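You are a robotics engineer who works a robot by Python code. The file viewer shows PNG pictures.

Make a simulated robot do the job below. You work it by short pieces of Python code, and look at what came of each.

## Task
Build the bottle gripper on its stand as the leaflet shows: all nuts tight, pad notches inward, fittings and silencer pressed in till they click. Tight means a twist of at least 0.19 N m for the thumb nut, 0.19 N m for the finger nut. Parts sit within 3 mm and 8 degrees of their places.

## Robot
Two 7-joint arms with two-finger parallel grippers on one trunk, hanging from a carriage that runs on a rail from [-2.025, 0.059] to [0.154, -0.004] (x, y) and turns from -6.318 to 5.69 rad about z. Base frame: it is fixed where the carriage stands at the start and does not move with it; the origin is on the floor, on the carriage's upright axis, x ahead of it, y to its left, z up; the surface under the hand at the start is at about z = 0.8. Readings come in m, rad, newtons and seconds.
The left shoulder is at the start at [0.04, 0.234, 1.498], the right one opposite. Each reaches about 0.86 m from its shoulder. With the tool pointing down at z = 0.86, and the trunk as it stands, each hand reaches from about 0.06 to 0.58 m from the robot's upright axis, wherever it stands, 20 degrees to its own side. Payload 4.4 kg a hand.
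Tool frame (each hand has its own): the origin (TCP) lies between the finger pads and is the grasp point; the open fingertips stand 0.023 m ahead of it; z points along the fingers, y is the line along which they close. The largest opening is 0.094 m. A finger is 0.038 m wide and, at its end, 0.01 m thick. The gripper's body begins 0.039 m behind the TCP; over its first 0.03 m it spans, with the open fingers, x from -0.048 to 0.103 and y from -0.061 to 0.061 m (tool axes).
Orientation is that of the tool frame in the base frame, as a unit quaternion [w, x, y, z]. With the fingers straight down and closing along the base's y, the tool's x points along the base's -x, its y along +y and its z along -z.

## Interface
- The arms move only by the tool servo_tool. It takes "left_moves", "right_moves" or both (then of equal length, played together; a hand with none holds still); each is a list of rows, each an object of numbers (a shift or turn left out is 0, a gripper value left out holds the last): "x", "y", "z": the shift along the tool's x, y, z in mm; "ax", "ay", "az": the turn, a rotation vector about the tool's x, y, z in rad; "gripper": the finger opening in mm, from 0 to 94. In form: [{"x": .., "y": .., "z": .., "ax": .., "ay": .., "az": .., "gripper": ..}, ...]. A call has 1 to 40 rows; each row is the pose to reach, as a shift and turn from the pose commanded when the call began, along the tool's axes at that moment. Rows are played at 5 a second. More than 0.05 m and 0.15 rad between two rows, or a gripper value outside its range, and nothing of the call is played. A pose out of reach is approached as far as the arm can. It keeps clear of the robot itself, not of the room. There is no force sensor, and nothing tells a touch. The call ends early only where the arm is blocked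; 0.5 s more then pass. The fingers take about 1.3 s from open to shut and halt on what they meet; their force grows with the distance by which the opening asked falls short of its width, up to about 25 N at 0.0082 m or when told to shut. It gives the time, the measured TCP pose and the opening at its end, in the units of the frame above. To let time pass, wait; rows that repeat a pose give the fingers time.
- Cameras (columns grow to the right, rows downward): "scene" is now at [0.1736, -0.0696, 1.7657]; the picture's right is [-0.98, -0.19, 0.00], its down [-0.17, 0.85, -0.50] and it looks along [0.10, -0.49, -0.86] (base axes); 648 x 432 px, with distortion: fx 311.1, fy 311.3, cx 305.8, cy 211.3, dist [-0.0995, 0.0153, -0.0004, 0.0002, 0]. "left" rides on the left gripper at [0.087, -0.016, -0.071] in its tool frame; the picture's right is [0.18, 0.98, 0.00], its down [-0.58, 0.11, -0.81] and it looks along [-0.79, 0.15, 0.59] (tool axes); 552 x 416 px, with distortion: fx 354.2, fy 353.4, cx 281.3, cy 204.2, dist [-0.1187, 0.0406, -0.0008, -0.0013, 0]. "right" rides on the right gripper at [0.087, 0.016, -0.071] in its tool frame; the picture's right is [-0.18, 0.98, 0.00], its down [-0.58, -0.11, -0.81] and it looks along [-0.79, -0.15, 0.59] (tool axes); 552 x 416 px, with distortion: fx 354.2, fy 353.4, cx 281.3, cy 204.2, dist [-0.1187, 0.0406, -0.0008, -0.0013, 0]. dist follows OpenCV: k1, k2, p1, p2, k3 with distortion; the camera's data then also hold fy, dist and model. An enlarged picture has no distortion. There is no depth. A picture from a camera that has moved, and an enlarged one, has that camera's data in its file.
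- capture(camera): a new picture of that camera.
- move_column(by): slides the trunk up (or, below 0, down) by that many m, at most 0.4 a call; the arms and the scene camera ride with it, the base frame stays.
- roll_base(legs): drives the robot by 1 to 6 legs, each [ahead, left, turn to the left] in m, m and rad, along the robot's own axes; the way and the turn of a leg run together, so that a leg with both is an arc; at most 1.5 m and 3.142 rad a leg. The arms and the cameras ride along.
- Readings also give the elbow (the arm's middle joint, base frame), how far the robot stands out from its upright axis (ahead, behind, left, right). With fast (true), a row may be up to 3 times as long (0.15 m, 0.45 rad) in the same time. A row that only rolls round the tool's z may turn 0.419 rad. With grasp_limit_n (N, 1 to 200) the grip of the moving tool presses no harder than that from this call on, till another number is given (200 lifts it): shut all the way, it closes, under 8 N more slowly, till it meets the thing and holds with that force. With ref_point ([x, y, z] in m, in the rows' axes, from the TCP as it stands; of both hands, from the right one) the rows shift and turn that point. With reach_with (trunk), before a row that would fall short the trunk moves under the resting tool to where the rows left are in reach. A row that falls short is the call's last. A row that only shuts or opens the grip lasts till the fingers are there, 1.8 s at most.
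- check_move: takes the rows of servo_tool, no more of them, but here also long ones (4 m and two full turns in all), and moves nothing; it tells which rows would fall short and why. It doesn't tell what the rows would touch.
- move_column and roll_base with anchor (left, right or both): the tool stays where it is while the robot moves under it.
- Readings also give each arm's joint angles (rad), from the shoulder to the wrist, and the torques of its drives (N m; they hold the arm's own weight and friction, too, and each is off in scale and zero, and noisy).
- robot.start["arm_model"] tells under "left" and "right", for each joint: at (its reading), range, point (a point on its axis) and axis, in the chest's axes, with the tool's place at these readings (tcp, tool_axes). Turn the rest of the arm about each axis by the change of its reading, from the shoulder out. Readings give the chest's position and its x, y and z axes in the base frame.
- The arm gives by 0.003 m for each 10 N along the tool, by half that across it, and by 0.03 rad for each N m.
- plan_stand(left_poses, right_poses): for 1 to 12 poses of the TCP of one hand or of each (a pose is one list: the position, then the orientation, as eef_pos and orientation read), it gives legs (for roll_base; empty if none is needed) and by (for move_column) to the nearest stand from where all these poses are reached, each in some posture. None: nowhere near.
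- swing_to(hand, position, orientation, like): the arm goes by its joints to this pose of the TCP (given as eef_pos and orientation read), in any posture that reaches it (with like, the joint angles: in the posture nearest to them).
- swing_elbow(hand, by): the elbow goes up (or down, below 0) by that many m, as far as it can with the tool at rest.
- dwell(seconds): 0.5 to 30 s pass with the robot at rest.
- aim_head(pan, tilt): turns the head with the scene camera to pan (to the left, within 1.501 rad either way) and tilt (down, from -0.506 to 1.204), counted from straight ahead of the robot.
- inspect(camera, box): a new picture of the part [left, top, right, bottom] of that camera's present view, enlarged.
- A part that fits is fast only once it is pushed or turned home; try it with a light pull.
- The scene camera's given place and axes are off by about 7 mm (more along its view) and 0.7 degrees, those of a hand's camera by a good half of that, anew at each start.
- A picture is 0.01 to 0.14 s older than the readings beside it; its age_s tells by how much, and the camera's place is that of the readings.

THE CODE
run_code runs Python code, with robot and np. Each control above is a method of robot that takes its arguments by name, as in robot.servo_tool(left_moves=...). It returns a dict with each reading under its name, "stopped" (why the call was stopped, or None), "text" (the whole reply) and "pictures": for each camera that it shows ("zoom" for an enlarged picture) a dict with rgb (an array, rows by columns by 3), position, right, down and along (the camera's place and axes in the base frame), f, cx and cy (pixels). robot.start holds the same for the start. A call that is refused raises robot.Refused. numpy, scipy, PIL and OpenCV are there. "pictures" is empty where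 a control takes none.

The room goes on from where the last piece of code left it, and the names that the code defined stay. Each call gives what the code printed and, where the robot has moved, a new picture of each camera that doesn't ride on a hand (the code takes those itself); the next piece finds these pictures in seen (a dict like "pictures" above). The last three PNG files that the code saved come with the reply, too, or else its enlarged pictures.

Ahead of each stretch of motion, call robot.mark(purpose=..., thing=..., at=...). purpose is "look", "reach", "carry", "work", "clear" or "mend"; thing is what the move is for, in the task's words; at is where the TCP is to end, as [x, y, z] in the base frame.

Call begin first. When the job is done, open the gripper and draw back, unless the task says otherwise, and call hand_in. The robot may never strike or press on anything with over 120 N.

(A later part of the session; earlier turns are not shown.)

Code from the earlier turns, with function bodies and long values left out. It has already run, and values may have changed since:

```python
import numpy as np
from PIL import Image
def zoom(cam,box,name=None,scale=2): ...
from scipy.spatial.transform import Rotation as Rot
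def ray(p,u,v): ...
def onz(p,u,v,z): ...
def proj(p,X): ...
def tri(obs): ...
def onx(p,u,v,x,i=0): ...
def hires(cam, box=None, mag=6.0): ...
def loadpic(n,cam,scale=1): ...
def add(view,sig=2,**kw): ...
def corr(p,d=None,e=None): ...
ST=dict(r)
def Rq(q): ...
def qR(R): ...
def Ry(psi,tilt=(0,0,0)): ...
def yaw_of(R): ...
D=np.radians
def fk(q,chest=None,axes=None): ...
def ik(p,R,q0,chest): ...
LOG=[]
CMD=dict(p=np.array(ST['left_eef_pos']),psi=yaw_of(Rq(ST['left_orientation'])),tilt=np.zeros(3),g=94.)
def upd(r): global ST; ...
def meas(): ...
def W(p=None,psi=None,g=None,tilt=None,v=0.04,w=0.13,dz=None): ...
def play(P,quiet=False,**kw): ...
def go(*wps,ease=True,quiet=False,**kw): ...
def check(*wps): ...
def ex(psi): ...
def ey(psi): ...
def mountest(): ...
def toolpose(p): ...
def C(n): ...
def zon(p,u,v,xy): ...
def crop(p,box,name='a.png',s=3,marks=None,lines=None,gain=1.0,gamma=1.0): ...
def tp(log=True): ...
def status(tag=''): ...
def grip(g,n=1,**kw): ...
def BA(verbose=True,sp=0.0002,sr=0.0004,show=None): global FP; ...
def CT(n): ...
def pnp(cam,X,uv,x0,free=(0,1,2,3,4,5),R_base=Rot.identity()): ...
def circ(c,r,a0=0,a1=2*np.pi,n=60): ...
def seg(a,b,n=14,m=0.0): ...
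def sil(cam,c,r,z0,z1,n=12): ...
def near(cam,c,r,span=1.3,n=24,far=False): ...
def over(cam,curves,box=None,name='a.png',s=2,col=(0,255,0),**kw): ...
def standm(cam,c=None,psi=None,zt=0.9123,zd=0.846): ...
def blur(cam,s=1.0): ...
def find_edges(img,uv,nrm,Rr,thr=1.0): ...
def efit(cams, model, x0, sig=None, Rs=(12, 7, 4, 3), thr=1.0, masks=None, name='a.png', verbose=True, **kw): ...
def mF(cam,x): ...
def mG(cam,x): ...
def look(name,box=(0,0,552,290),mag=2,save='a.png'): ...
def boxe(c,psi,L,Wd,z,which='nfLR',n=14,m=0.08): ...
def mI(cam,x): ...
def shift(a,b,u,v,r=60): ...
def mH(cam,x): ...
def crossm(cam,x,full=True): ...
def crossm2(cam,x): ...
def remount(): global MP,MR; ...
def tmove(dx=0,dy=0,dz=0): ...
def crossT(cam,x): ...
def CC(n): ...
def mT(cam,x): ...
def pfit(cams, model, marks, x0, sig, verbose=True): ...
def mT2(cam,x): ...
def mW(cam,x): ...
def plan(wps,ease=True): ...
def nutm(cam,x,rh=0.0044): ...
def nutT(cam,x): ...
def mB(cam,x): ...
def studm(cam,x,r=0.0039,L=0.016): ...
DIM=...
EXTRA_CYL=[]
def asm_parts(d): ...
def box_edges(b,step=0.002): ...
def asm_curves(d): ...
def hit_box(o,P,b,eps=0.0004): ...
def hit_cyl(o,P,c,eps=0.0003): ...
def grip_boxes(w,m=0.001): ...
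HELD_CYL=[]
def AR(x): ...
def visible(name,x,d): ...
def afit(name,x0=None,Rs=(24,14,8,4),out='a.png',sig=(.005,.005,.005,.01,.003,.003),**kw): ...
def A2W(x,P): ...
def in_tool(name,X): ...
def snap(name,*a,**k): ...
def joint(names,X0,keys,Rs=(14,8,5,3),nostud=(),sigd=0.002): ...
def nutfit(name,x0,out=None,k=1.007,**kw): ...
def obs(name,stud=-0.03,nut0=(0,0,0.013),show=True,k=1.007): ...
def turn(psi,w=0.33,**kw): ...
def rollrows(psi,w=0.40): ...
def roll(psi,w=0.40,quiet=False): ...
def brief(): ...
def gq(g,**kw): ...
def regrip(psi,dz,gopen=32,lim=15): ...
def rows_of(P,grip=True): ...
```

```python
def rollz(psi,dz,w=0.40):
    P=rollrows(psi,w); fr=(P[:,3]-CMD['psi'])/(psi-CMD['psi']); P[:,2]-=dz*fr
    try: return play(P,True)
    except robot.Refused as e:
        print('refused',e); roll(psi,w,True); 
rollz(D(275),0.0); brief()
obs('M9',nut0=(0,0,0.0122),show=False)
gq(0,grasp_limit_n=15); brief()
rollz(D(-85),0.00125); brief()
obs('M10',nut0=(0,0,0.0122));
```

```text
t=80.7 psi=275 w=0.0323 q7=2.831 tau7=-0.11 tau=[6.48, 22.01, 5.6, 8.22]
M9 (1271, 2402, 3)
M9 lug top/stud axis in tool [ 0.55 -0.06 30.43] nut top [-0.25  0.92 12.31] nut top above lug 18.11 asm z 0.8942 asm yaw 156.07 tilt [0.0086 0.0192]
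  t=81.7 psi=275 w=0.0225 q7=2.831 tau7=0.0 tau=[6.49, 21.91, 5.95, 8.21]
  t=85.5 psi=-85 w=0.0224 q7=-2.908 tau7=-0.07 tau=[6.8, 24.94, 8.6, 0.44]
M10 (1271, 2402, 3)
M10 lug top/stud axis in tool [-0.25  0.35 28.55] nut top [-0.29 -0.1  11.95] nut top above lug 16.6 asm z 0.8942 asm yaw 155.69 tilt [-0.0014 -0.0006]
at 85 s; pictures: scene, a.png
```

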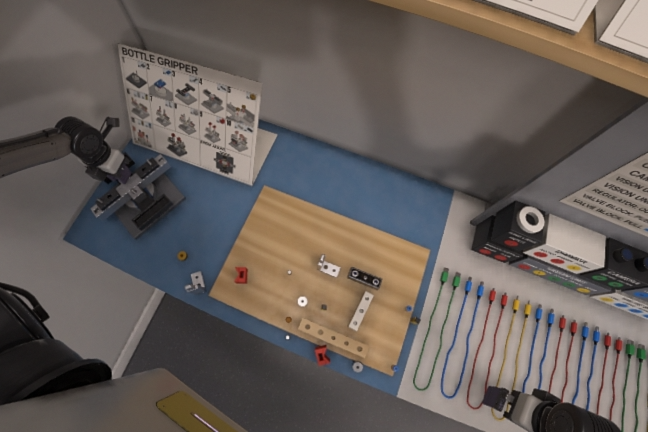

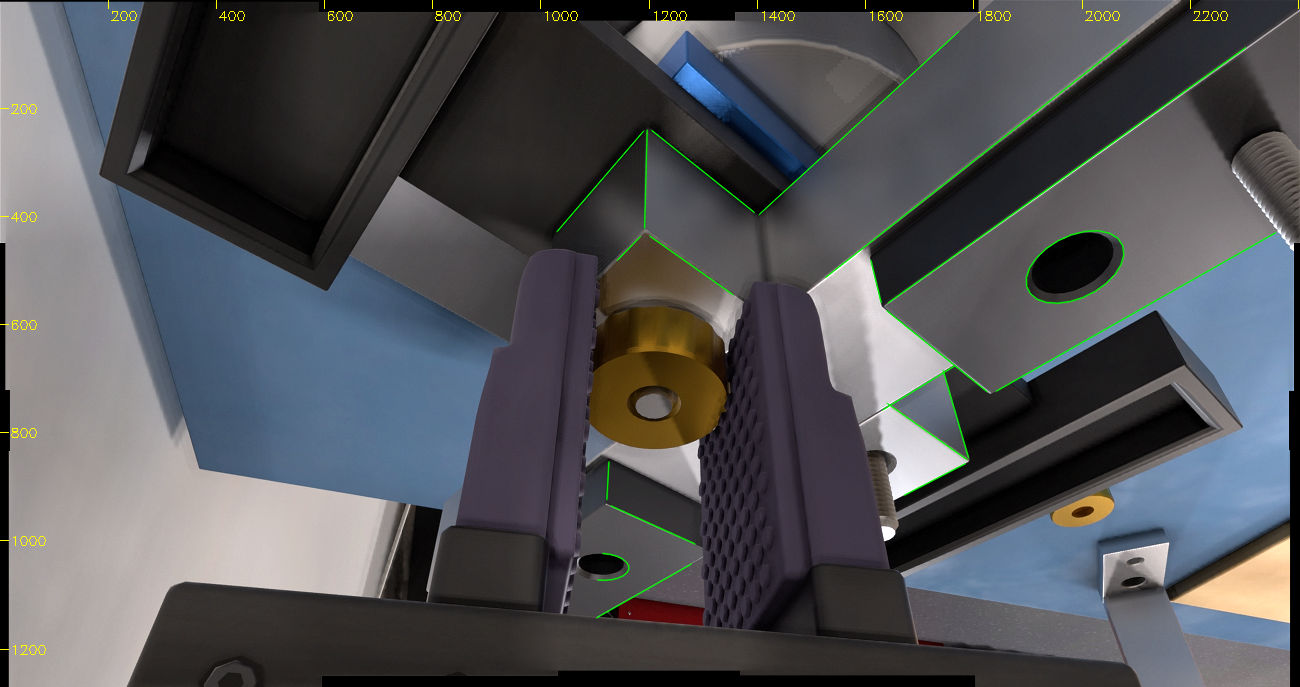

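```python
def stroke(hi=275,lo=-85,pitch=0.00125,lim=15,gopen=32,segs=1,thr=0.17,tau0=-0.08):
    gq(gopen); rollz(D(hi),0.0); gq(0,grasp_limit_n=lim); brief()
    for p in np.linspace(hi,lo,segs+1)[1:]:
        rollz(D(p),pitch*(hi-lo)/360/segs); brief()
        if abs(ST['left_joint torques'][6]-tau0)>thr: return True
    return False
t=stroke()
if not t: t=stroke(segs=3)
print(t); obs('M11',nut0=(0,0,0.0122));
```

```text
t=91.2 psi=275 w=0.0226 q7=2.852 tau7=-0.09 tau=[5.77, 22.19, 6.27, 8.14]
  t=95.0 psi=-85 w=0.0226 q7=-2.909 tau7=-0.13 tau=[7.91, 26.73, 9.93, 0.13]
  t=101.0 psi=275 w=0.0227 q7=2.868 tau7=-0.13 tau=[5.93, 21.89, 6.52, 7.26]
  t=102.8 psi=155 w=0.0227 q7=1.079 tau7=-0.08 tau=[4.34, 24.53, 9.13, 4.71]
  t=104.9 psi=35 w=0.0227 q7=-0.867 tau7=-0.05 tau=[6.36, 24.7, 10.52, 2.75]
  t=106.7 psi=-85 w=0.0227 q7=-2.911 tau7=-0.13 tau=[7.27, 27.33, 9.33, 0.45]
False
M11 (1271, 2402, 3)
M11 lug top/stud axis in tool [ 0.33  0.34 26.12] nut top [ 0.3  -0.1  11.93] nut top above lug 14.19 asm z 0.894 asm yaw 155.54 tilt [-0.0021 -0.0024]
at 107 s; pictures: scene, a.png
```

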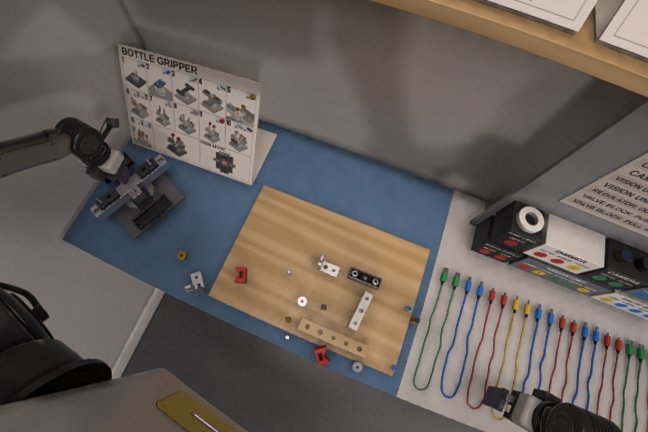

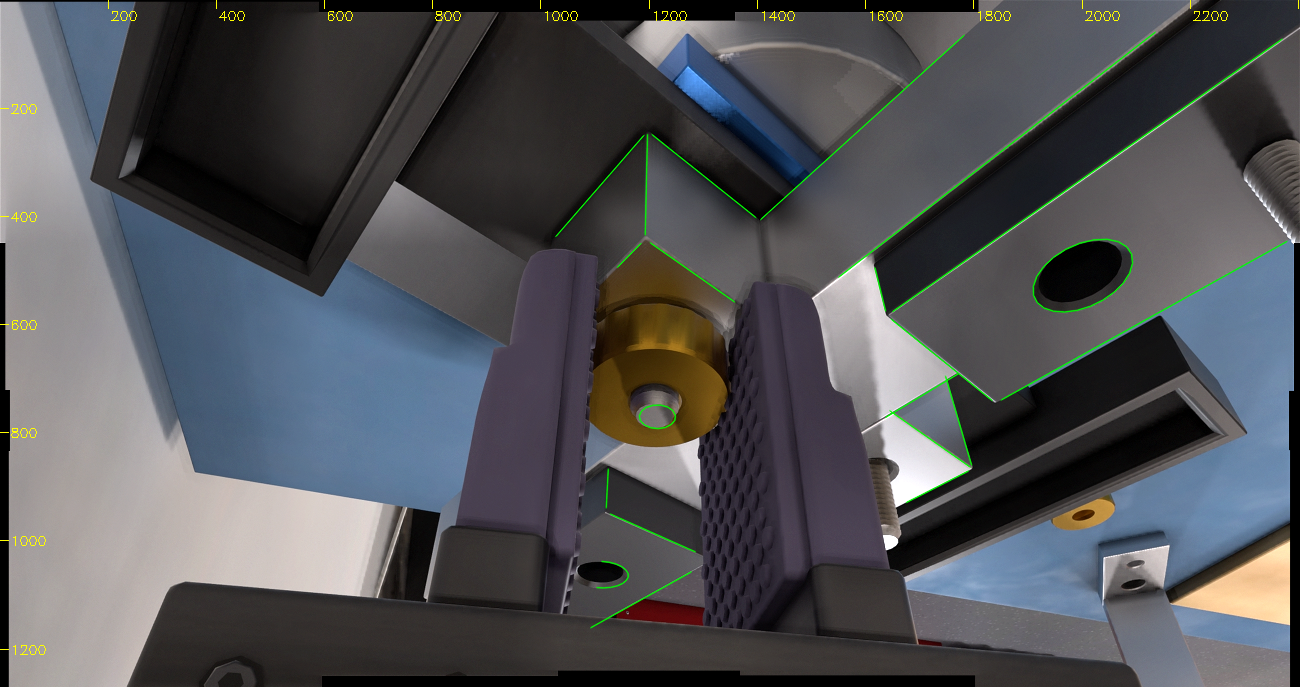

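```python
t=stroke(segs=6,thr=0.13)
print(t); obs('M12',nut0=(0,0,0.012)); status()
```

```text
t=113.0 psi=275 w=0.0228 q7=2.878 tau7=-0.13 tau=[5.87, 21.71, 6.72, 7.5]
  t=114.3 psi=215 w=0.024 q7=2.002 tau7=-0.14 tau=[4.82, 24.0, 8.59, 5.76]
  t=115.8 psi=155 w=0.0229 q7=1.082 tau7=0.28 tau=[4.73, 22.69, 8.99, 3.55]
True
M12 (1271, 2402, 3)
M12 lug top/stud axis in tool [-0.12 -0.12 25.45] nut top [ 0.43 -0.15 10.95] nut top above lug 14.49 asm z 0.8943 asm yaw 156.29 tilt [ 0.0077 -0.0072]
 t=115.8 pos=[ 0.7264 -0.395   0.9194] err_mm=[ 0.98 -0.54 -0.4 ] psi=155.0 dpsi=-0.33 tilt=[-0.0063 -0.003 ] w=0.0229
   q=[-0.45, 0.932, 0.316, 1.51, 1.0, -1.342, 1.082] tau=[4.73, 22.69, 8.99, 3.55, 0.09, -0.08, 0.28] stop=None
at 116 s; pictures: scene, a.png
```

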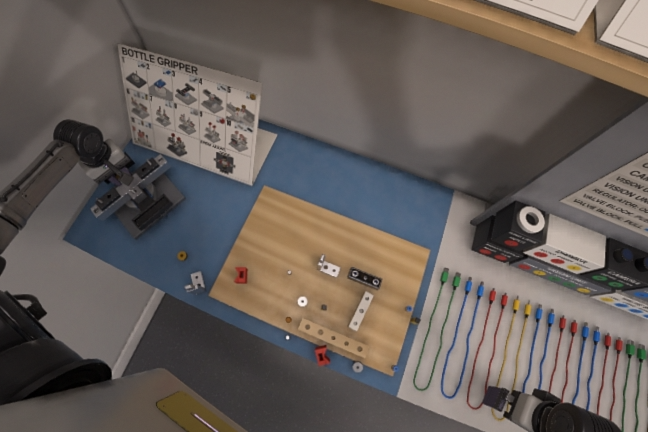

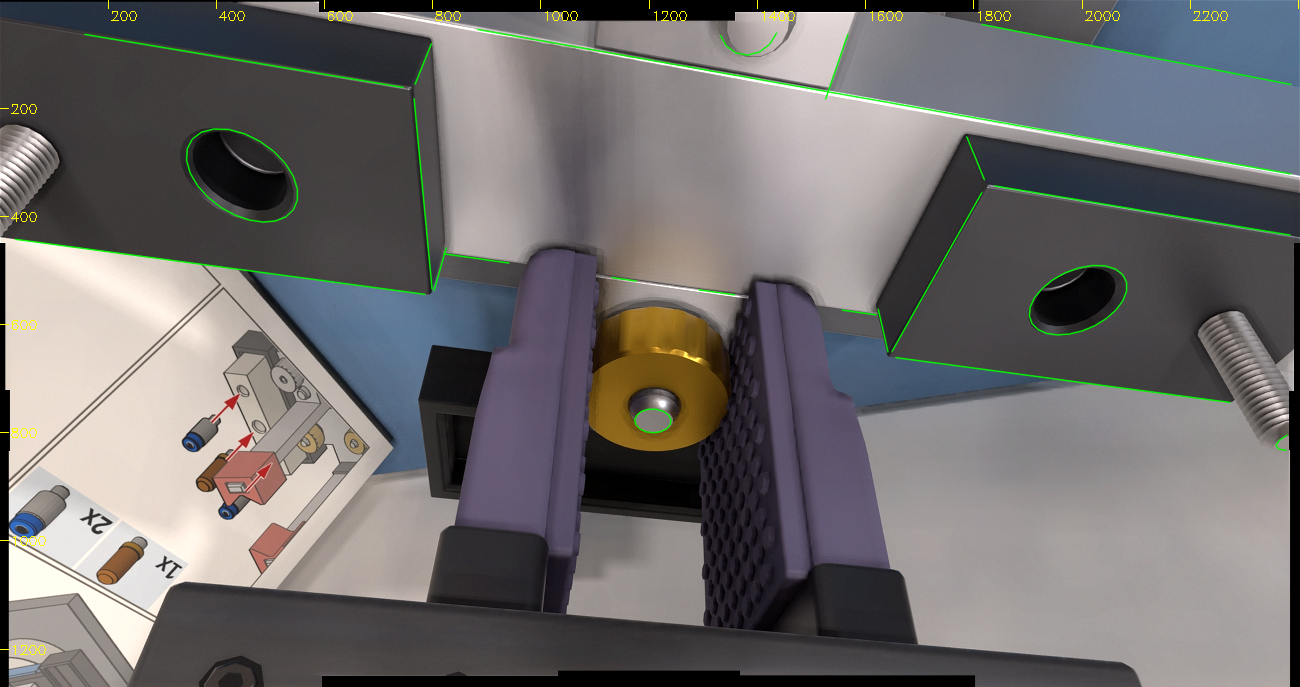

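```python
print([l['left_joint torques'][6] for l in LOG[:-3]][-40:],np.mean([l['left_joint torques'][6] for l in LOG[:-3]]),np.std([l['left_joint torques'][6] for l in LOG[:-3]]))
for k in range(3):
    go(W(psi=CMD['psi']-D(4),w=0.04),quiet=True); brief()
status()
```

```text
[-0.07, -0.09, -0.15, -0.13, -0.06, -0.06, -0.06, -0.12, -0.07, -0.02, -0.08, -0.02, -0.07, -0.09, -0.12, -0.1, -0.14, -0.06, -0.07, -0.12, -0.02, -0.06, -0.1, -0.09, -0.09, -0.11, 0.0, -0.07, 0.0, -0.15, -0.09, -0.13, -0.1, -0.09, -0.13, -0.08, -0.05, -0.13, -0.11, -0.15] -0.07907407407407409 0.043001658818930436
  t=117.0 psi=151 w=0.0225 q7=1.028 tau7=-0.17 tau=[4.75, 26.63, 10.89, 6.43]
  t=117.7 psi=147 w=0.0232 q7=0.969 tau7=-0.32 tau=[5.16, 26.36, 10.84, 6.16]
  t=118.3 psi=143 w=0.0232 q7=0.901 tau7=-0.32 tau=[4.96, 26.71, 10.41, 4.32]
 t=118.3 pos=[ 0.7248 -0.395   0.9201] err_mm=[-0.65 -0.6   0.3 ] psi=143.0 dpsi=0.53 tilt=[0.0039 0.0055] w=0.0232
   q=[-0.461, 0.962, 0.29, 1.504, 1.035, -1.323, 0.901] tau=[4.96, 26.71, 10.41, 4.32, -0.15, 0.22, -0.32] stop=None
at 118 s; pictures: scene
```

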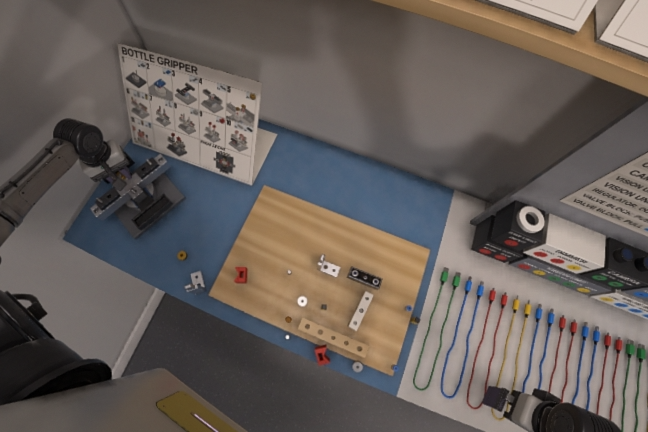

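```python
gq(0,grasp_limit_n=200); brief()
for k in range(3):
    go(W(psi=CMD['psi']-D(5),w=0.045),quiet=True); brief()
    if ST['left_joint torques'][6]<-0.5: break
status(); obs('M13',nut0=(0,0,0.011));
```

```text
t=118.9 psi=143 w=0.0233 q7=0.899 tau7=-0.36 tau=[4.91, 25.43, 10.46, 4.96]
  t=119.6 psi=138 w=0.0235 q7=0.826 tau7=-0.41 tau=[4.62, 26.02, 9.81, 5.55]
  t=120.3 psi=133 w=0.0238 q7=0.742 tau7=-0.38 tau=[3.14, 26.18, 9.99, 3.41]
  t=120.9 psi=128 w=0.0239 q7=0.658 tau7=-0.31 tau=[3.12, 25.91, 9.75, 3.19]
 t=120.9 pos=[ 0.7258 -0.3962  0.9199] err_mm=[ 0.3  -1.74  0.05] psi=128.0 dpsi=0.23 tilt=[ 0.0026 -0.0001] w=0.0239
   q=[-0.482, 0.998, 0.264, 1.504, 1.068, -1.283, 0.658] tau=[3.12, 25.91, 9.75, 3.19, -0.15, -0.22, -0.31] stop=None
M13 (1271, 2402, 3)
M13 lug top/stud axis in tool [-0.03 -0.64 26.57] nut top [ 0.91 -0.17 11.76] nut top above lug 14.81 asm z 0.8934 asm yaw 154.87 tilt [-0.0012  0.004 ]
at 121 s; pictures: scene, a.png
```

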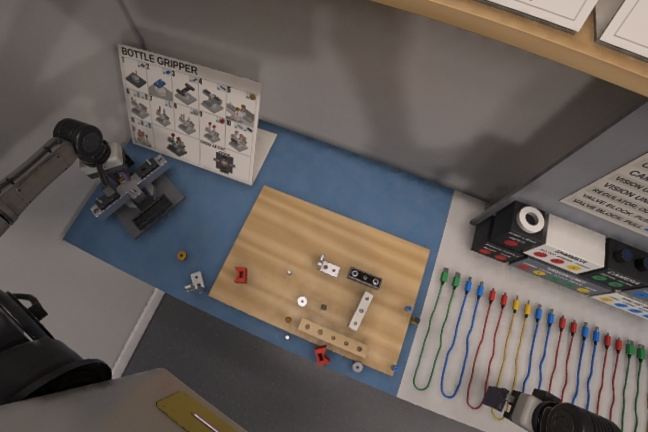

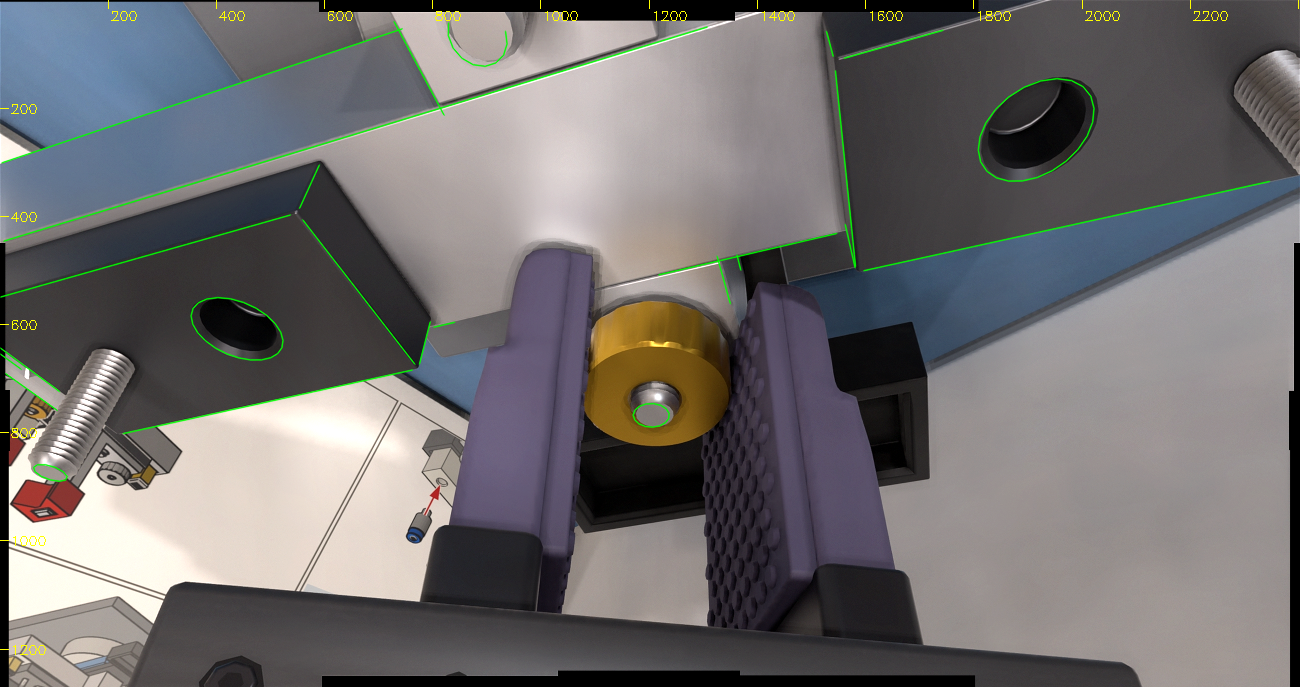

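```python
robot.mark(purpose='clear',thing='thumb nut',at=[0.72,-0.39,0.96])
gq(38); HELD_CYL[:]=[]
EXTRA_CYL.append(((-0.03,0),0.0128,(0,0.0145)))
n2=np.array([0.5052,-0.2727,0.8144])
robot.mark(purpose='reach',thing='thumb nut',at=[float(n2[0]),float(n2[1]),0.8265])
wp=[W(dz=0.025,v=0.025),W([0.70,-0.38,0.962],D(135)),W([0.55,-0.295,0.945],D(205)),W([n2[0],n2[1],0.90],D(215)),W(dz=-0.045,v=0.025)]
check(*wp); go(*wp)
snap('N1',save=None); c=CC('N1')
def nutW(cam,x,k=1.007): return [circ(x[:3],0.0044*k,n=30),near(cam,x[:3],0.012*k,1.2,30,far=True),near(cam,x[:3]-[0,0,0.0092*k],0.0124*k,1.0,30)]
xN=efit(c,nutW,n2,sig=[.01,.01,.002],Rs=(24,12,6,3),gain=2,thr=0.5,box=[700,200,1800,900],s=1.1); print(in_tool('N1',xN)*1000)
```

```text
17 every row is in reach
 t=126.3 pos=[ 0.5046 -0.2742  0.8544] err_mm=[-0.59 -1.47 -0.57] psi=215.0 dpsi=-0.27 tilt=[-0.0007 -0.004 ] w=0.038
   q=[-0.578, 0.347, 0.25, 2.021, 0.419, -1.501, 2.313] tau=[-1.42, 9.02, 4.44, 7.97, 0.02, 0.1, -0.15] stop=None
N1 (1271, 2402, 3)
fit [ 0.505  -0.2716  0.8134] sd [0.12 0.12 0.19] n 90 of 90 med 0.36
[-0.4219  1.0255 41.565 ]
at 126 s; pictures: scene, a.png
```

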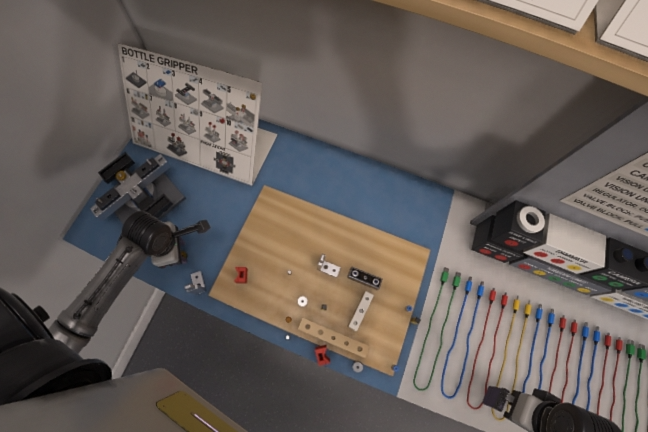

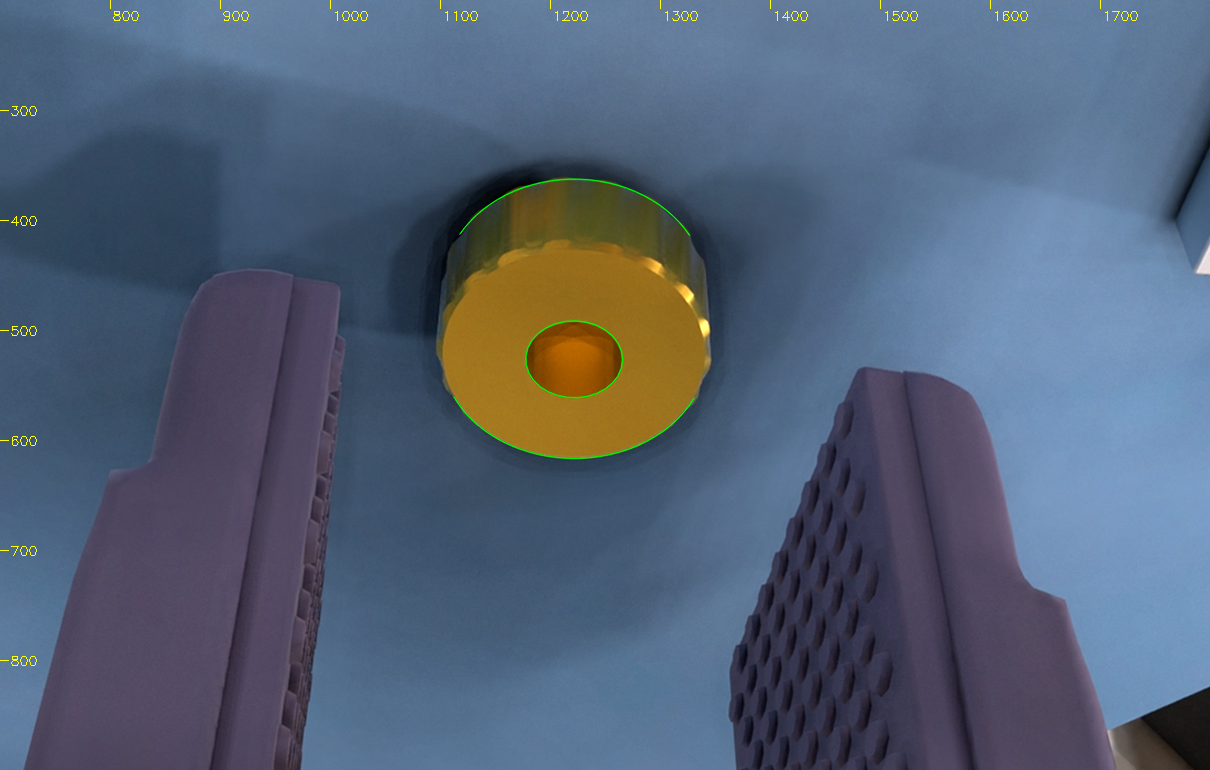

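```python
go(W([xN[0],xN[1],xN[2]+0.0125],v=0.012),quiet=True); grip(0)
HELD_CYL[:]=[((0,0),0.0125,(0.012,0.026))]
sb=A2W(np.array([0.6981,-0.382,0.894,2.714,0,0]),[0.03,0,DIM['tz']])
robot.mark(purpose='carry',thing='thumb nut',at=[float(sb[0]),float(sb[1]),0.927])
wp=[W([0.51,-0.275,0.90]),W([0.58,-0.315,0.96],D(240)),W([sb[0]-0.01,sb[1]+0.005,0.956],D(272)),W([sb[0],sb[1],0.95],D(275),v=0.02),W(dz=-0.008,v=0.008)]
check(*wp); go(*wp)
s,n=obs('N2',0.03,nut0=(0,0,0.0125))
```

```text
t=128.9 pos=[ 0.5065 -0.2709  0.8255] err_mm=[ 1.55  0.72 -0.43] psi=215.0 dpsi=-0.30 tilt=[-0.0005 -0.0049] w=0.0233
   q=[-0.567, 0.337, 0.223, 1.934, 0.401, -1.422, 2.295] tau=[-1.53, 9.46, 4.49, 8.26, 0.09, 0.03, -0.05] stop=None
13 every row is in reach
 t=132.0 pos=[ 0.6724 -0.3708  0.9434] err_mm=[ 1.57 -1.26  1.44] psi=275.0 dpsi=0.22 tilt=[ 0.0026 -0.0004] w=0.0233
   q=[-0.227, 0.429, 0.696, 1.765, 0.49, -1.833, 2.894] tau=[5.42, 18.81, 5.9, 8.18, -0.01, 0.12, -0.03] stop=None
N2 (1271, 2402, 3)
N2 lug top/stud axis in tool [ 0.77  1.23 48.57] nut top [-3.59  1.18 18.03] nut top above lug 30.54 asm z 0.8935 asm yaw 155.55 tilt [-0.005   0.0004]
at 132 s; pictures: scene, a.png
```

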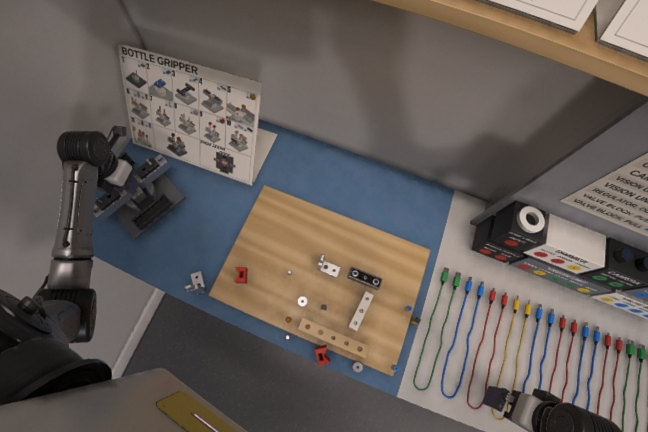

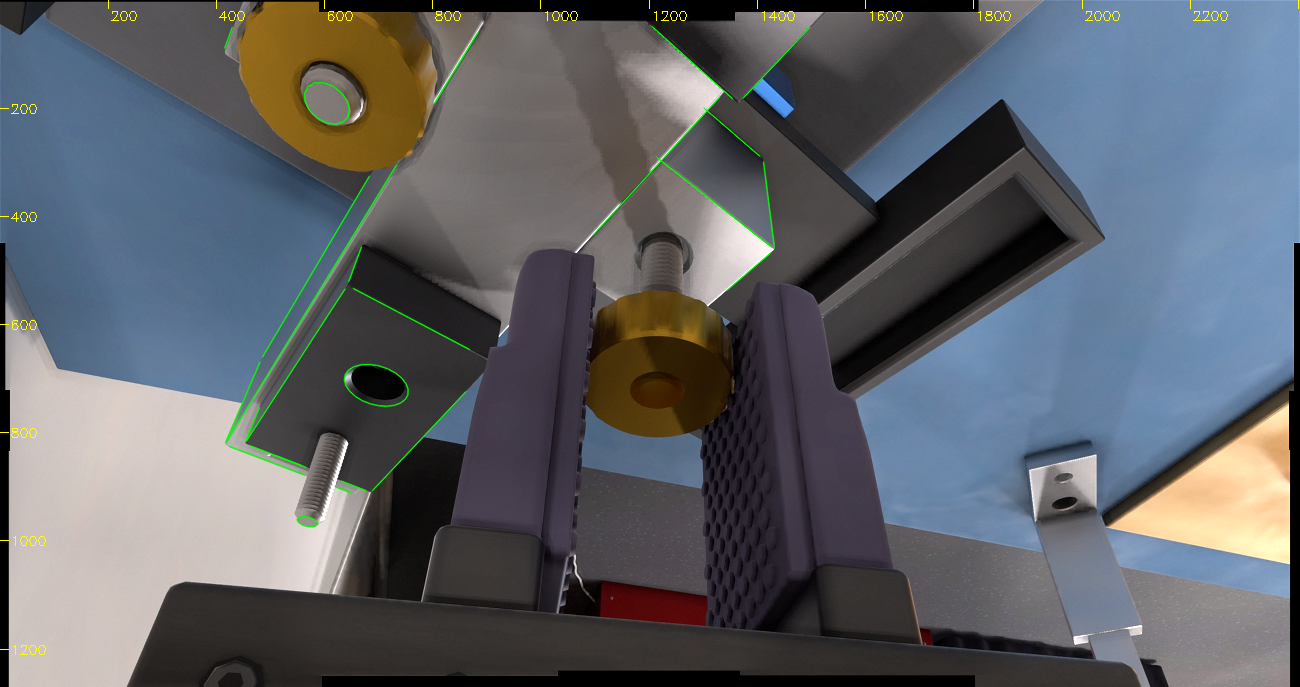

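```python
def ony(cam,u,v,y=0.0): o,d=ray(cam,u,v); return o+d*(y-o[1])/d[1]
p0=onz(CT('N2'),1213.5,722,0.0125); print(p0)
n=nutfit('N2',p0,'b.png',box=[900,350,1550,900],s=1.6)
```

```text
[ 0.0022 -0.0001  0.0125]
fit [ 0.0024 -0.0001  0.0125  0.0009  0.0178  1.007 ] sd [0.23 0.05 0.23 5.87 4.68 0.  ] n 78 of 78 med 0.29
at 132 s; pictures: b.png
```

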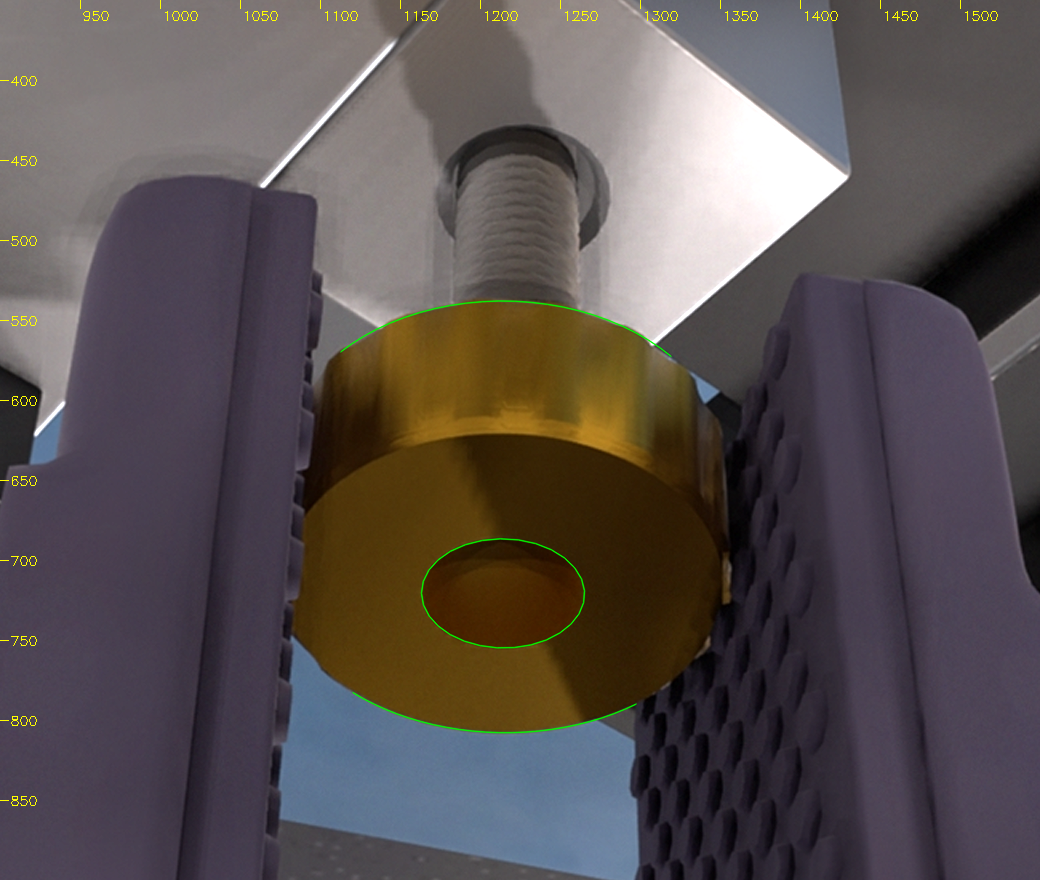

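```python
robot.mark(purpose='work',thing='thumb nut',at=[float(sb[0]),float(sb[1]),0.92])
HELD_CYL[:]=[((0.0024,0),0.0125,(0.012,0.026))]
go(W(tmove(-0.0015,0.0011,0.002),v=0.004),W(tmove(-0.0015,0.0011,0.009),v=0.003),quiet=True)
s,n=obs('N3',0.03,nut0=(0.0024,0,0.0125)); brief()
```

```text
N3 (1271, 2402, 3)
N3 lug top/stud axis in tool [ 2.26  0.23 39.02] nut top [ 2.3  -0.07 12.61] nut top above lug 26.41 asm z 0.894 asm yaw 155.38 tilt [-0.0049  0.0005]
  t=133.3 psi=275 w=0.0237 q7=2.887 tau7=-0.09 tau=[4.42, 18.25, 5.11, 8.5]
at 133 s; pictures: scene, a.png
```

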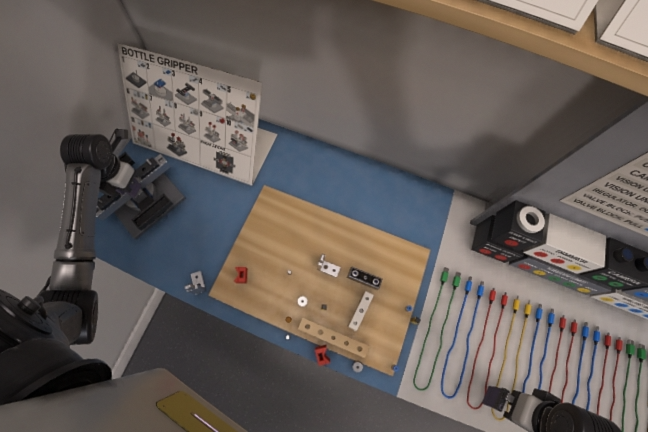

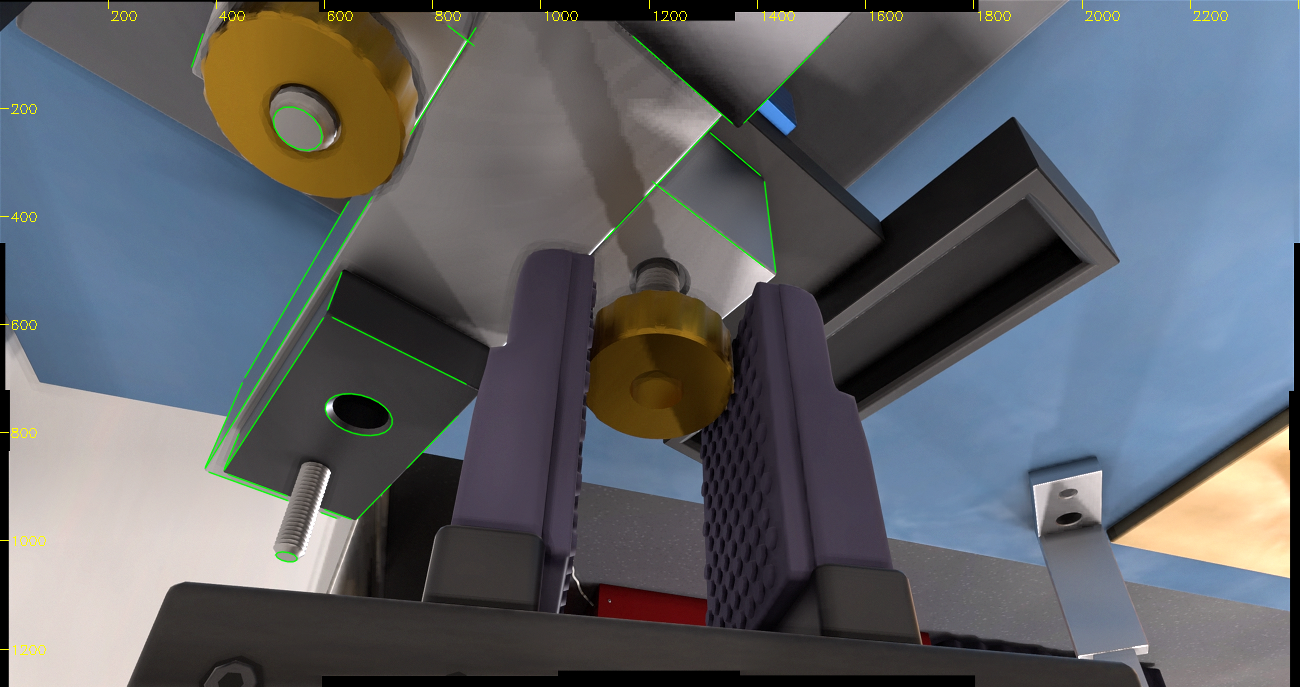

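```python
def nutT2(cam,x):
    R=Rot.from_rotvec([x[3],x[4],0]); c=x[:3]; k=1.007; T=lambda P:R.apply(P*k)+c
    return [T(circ([0,0,0],0.0044,n=30)),T(circ([0,0,0],0.012,D(125),D(225),24)),T(circ([0,0,0],0.0119,D(-60),D(45),24)),T(circ([0,0,0.0092],0.0124,D(-55),D(35),24))]
ims=[]
for nme in('N2','N3'):
    x=efit(CT(nme),nutT2,[0.0024,0,0.0125,0,0],sig=[.01,.01,.003,.1,.1],Rs=(10,6,3),thr=0.5,name=None); ims.append(over(CT(nme),nutT2(None,x),[1030,430,1410,860],None,1.7,gain=2))
Image.fromarray(np.hstack(ims)).save('b.png')
```

```text
fit [ 0.0023 -0.0001  0.0126 -0.0003  0.0147] sd [0.2  0.04 0.2  3.8  3.21] n 101 of 102 med 0.27
fit [ 0.0023 -0.0001  0.0126 -0.0057 -0.0255] sd [0.27 0.05 0.26 4.45 4.14] n 99 of 102 med 0.34
at 133 s; pictures: b.png
```

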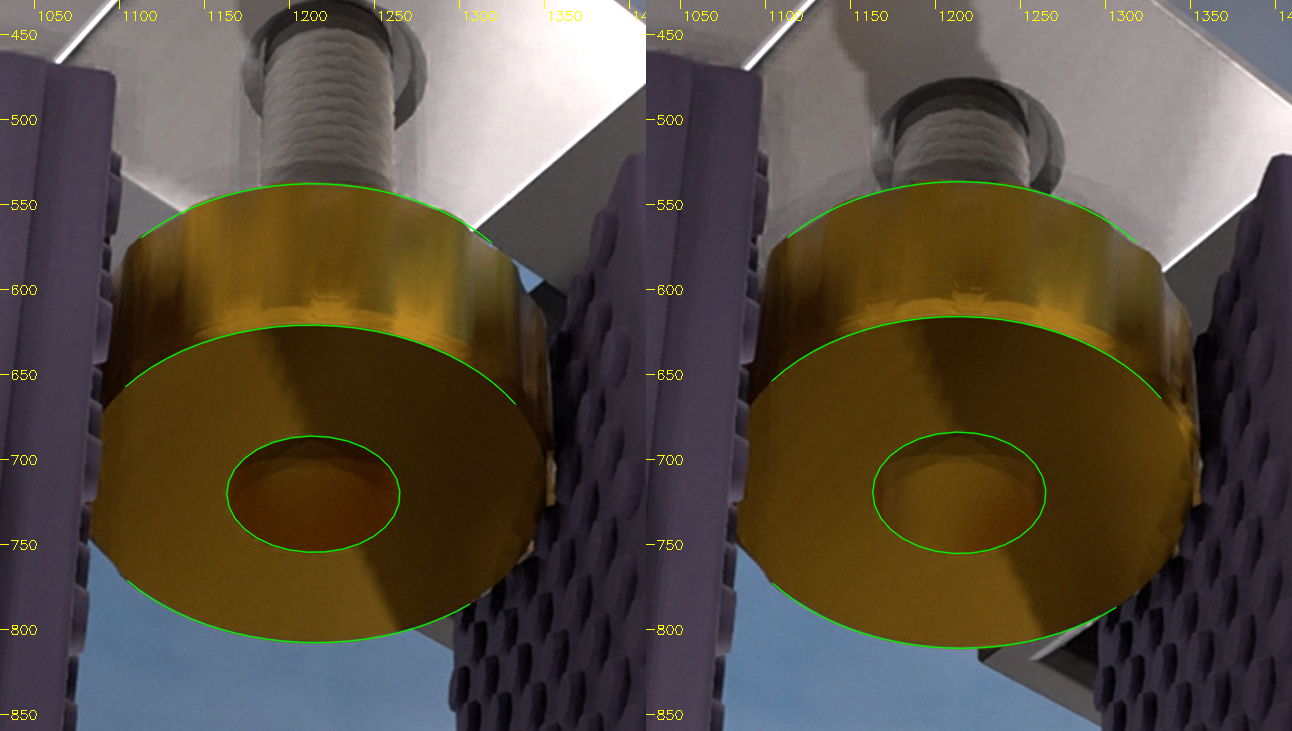

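```python
go(W(tmove(-0.0002,0.0001,0.0098),v=0.003),quiet=True)
s,n=obs('N4',0.03,nut0=(0.0023,0,0.0126),show=False); brief()
x=efit(CT('N4'),nutT2,[0.0023,0,0.0125,0,0],sig=[.01,.01,.003,.1,.1],Rs=(10,6,3),thr=0.5,box=[900,350,1550,900],s=1.6,gain=2)
```

```text
N4 (1271, 2402, 3)
N4 lug top/stud axis in tool [ 1.82 -0.41 31.57] nut top [ 2.15 -0.05 12.56] nut top above lug 19.02 asm z 0.8917 asm yaw 155.35 tilt [-0.0102  0.0021]
  t=134.4 psi=275 w=0.0236 q7=2.88 tau7=-0.13 tau=[4.46, 17.92, 5.05, 6.07]
fit [ 0.0021 -0.      0.0126  0.0002  0.0145] sd [0.21 0.04 0.2  3.9  3.21] n 101 of 102 med 0.21
at 134 s; pictures: scene, a.png
```

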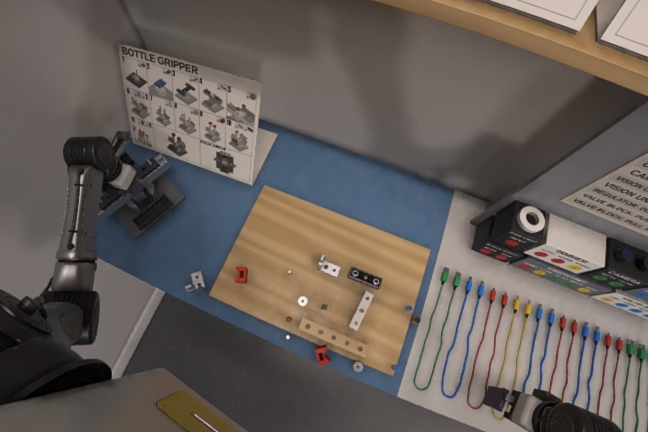

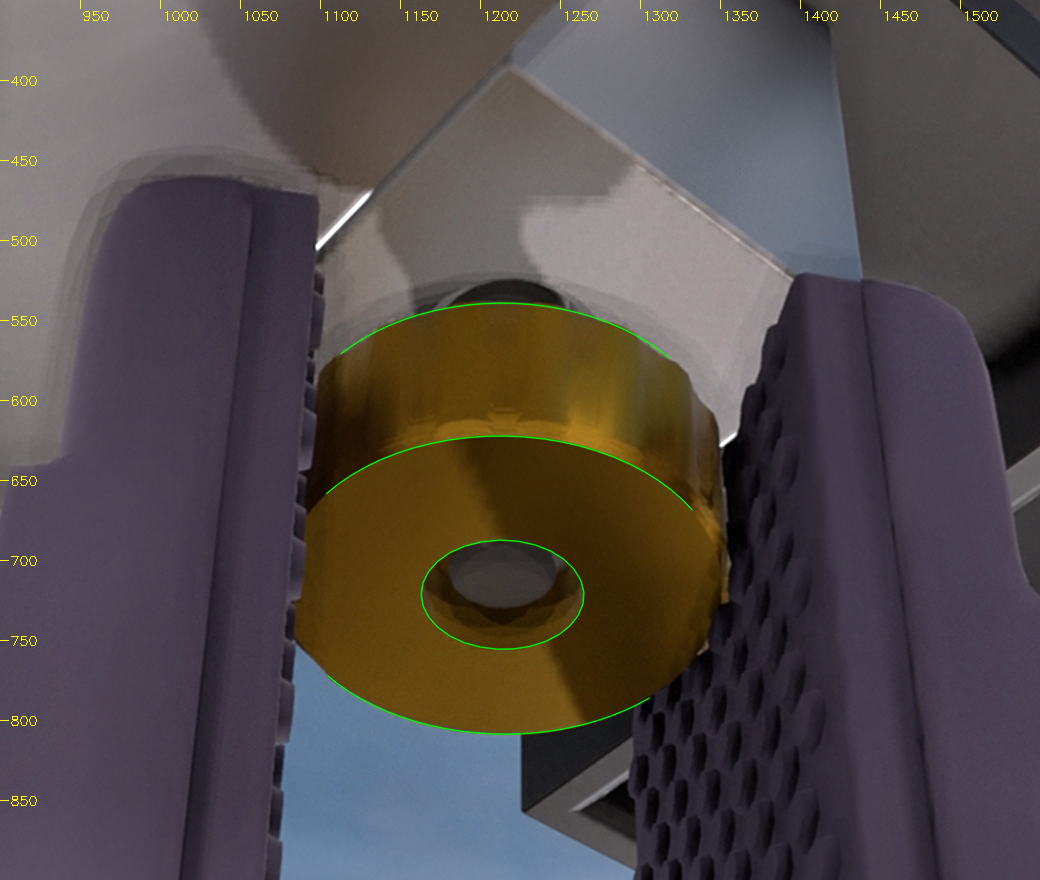

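```python
def rollax(psi,dz,axis,off=0.0,w=0.40):
    P=rollrows(psi,w); fr=(P[:,3]-CMD['psi'])/(psi-CMD['psi']); P[:,2]-=dz*fr
    e0=CMD['p'][:2]-(np.array(axis[:2])-off*ex(CMD['psi'])[:2])
    for k,f in zip(P,fr): k[:2]=np.array(axis[:2])-off*ex(k[3])[:2]+e0*max(0,1-4*f)
    return play(P,True)
try: rollax(D(-85),0.0,sb,0.0021,w=0.3)
except robot.Refused as e: print(e); rollax(D(-85),0.0,sb,0.0021,w=0.145)
brief(); s,n=obs('N5',0.03,nut0=(0.0021,0,0.0122))
```

```text
t=139.2 psi=-85 w=0.0225 q7=-2.611 tau7=-0.05 tau=[6.24, 20.27, 6.4, -0.32]
N5 (1271, 2402, 3)
N5 lug top/stud axis in tool [ 2.17  0.2  29.59] nut top [ 1.57 -0.05 12.03] nut top above lug 17.56 asm z 0.8936 asm yaw 155.49 tilt [-0.0013  0.0011]
at 139 s; pictures: scene, a.png
```

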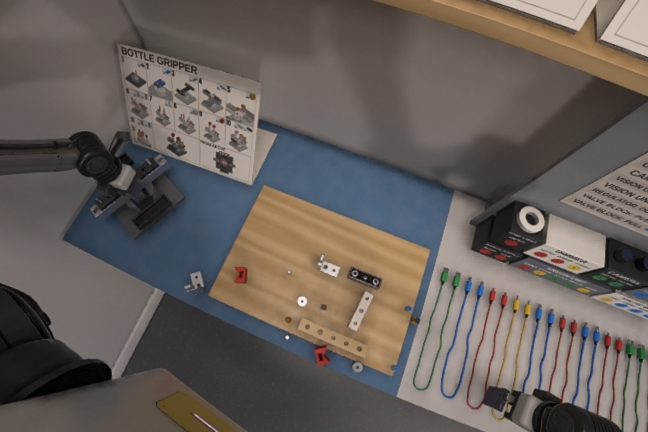

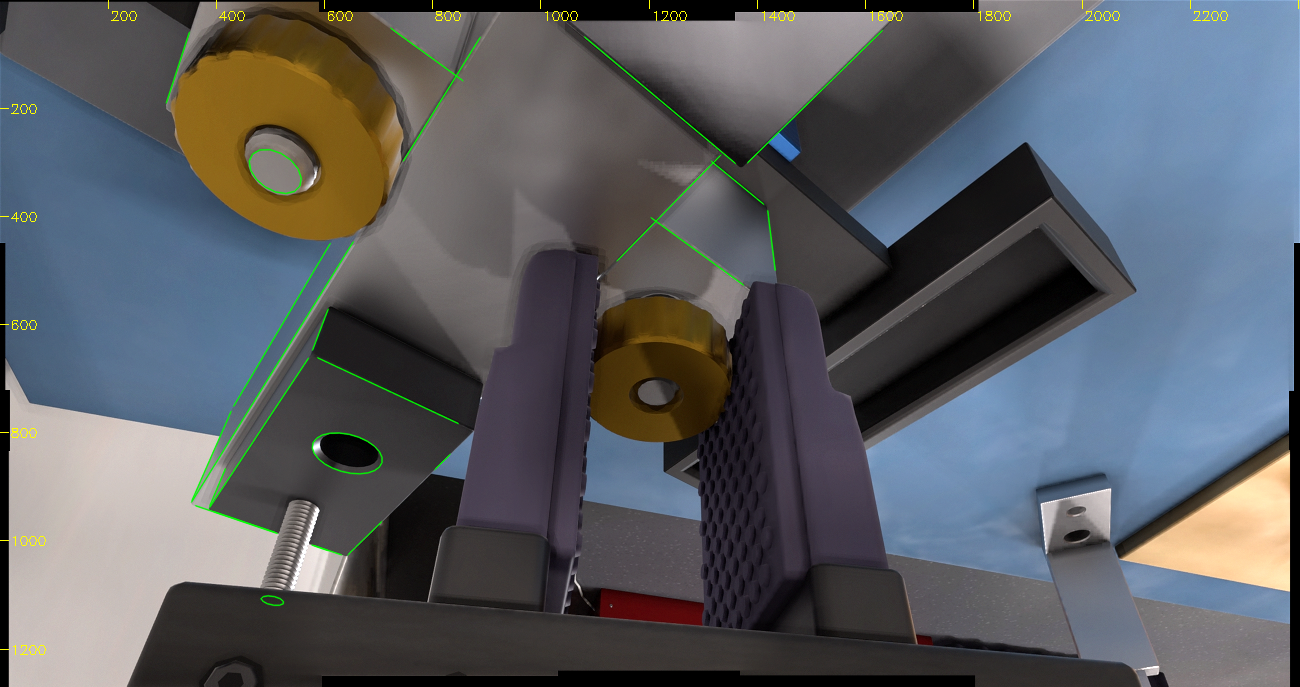

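```python
def cycle(axis,hi,lo,dz,gopen=32,w=0.40):
    gq(gopen); rollax(D(hi),0.0,axis); gq(0); brief(); rollax(D(lo),dz,axis,w=w); brief()
HELD_CYL[:]=[((0,0),0.0125,(0.012,0.026))]
cycle(sb,275,-85,0.00125); cycle(sb,275,-85,0.00125); cycle(sb,275,-55,0.00115)
s,n=obs('N6',0.03,nut0=(0,0,0.012))
```

```text
t=144.7 psi=275 w=0.0224 q7=2.897 tau7=-0.07 tau=[4.12, 18.89, 6.02, 7.46]
  t=148.5 psi=-85 w=0.0224 q7=-2.623 tau7=-0.11 tau=[6.37, 21.63, 6.66, -0.78]
  t=154.3 psi=275 w=0.0222 q7=2.906 tau7=-0.04 tau=[4.12, 19.36, 6.64, 7.67]
  t=158.1 psi=-85 w=0.0222 q7=-2.618 tau7=-0.05 tau=[6.22, 22.19, 7.23, -0.08]
  t=164.4 psi=275 w=0.0225 q7=2.927 tau7=-0.1 tau=[4.39, 18.27, 5.57, 7.84]
  t=168.0 psi=-55 w=0.0225 q7=-2.107 tau7=-0.03 tau=[5.89, 22.18, 6.85, -0.4]
N6 (1271, 2402, 3)
N6 lug top/stud axis in tool [ 0.5   0.39 26.13] nut top [ 0.3  -0.08 11.92] nut top above lug 14.21 asm z 0.8935 asm yaw 155.67 tilt [-0.0039 -0.002 ]
at 168 s; pictures: scene, a.png
```

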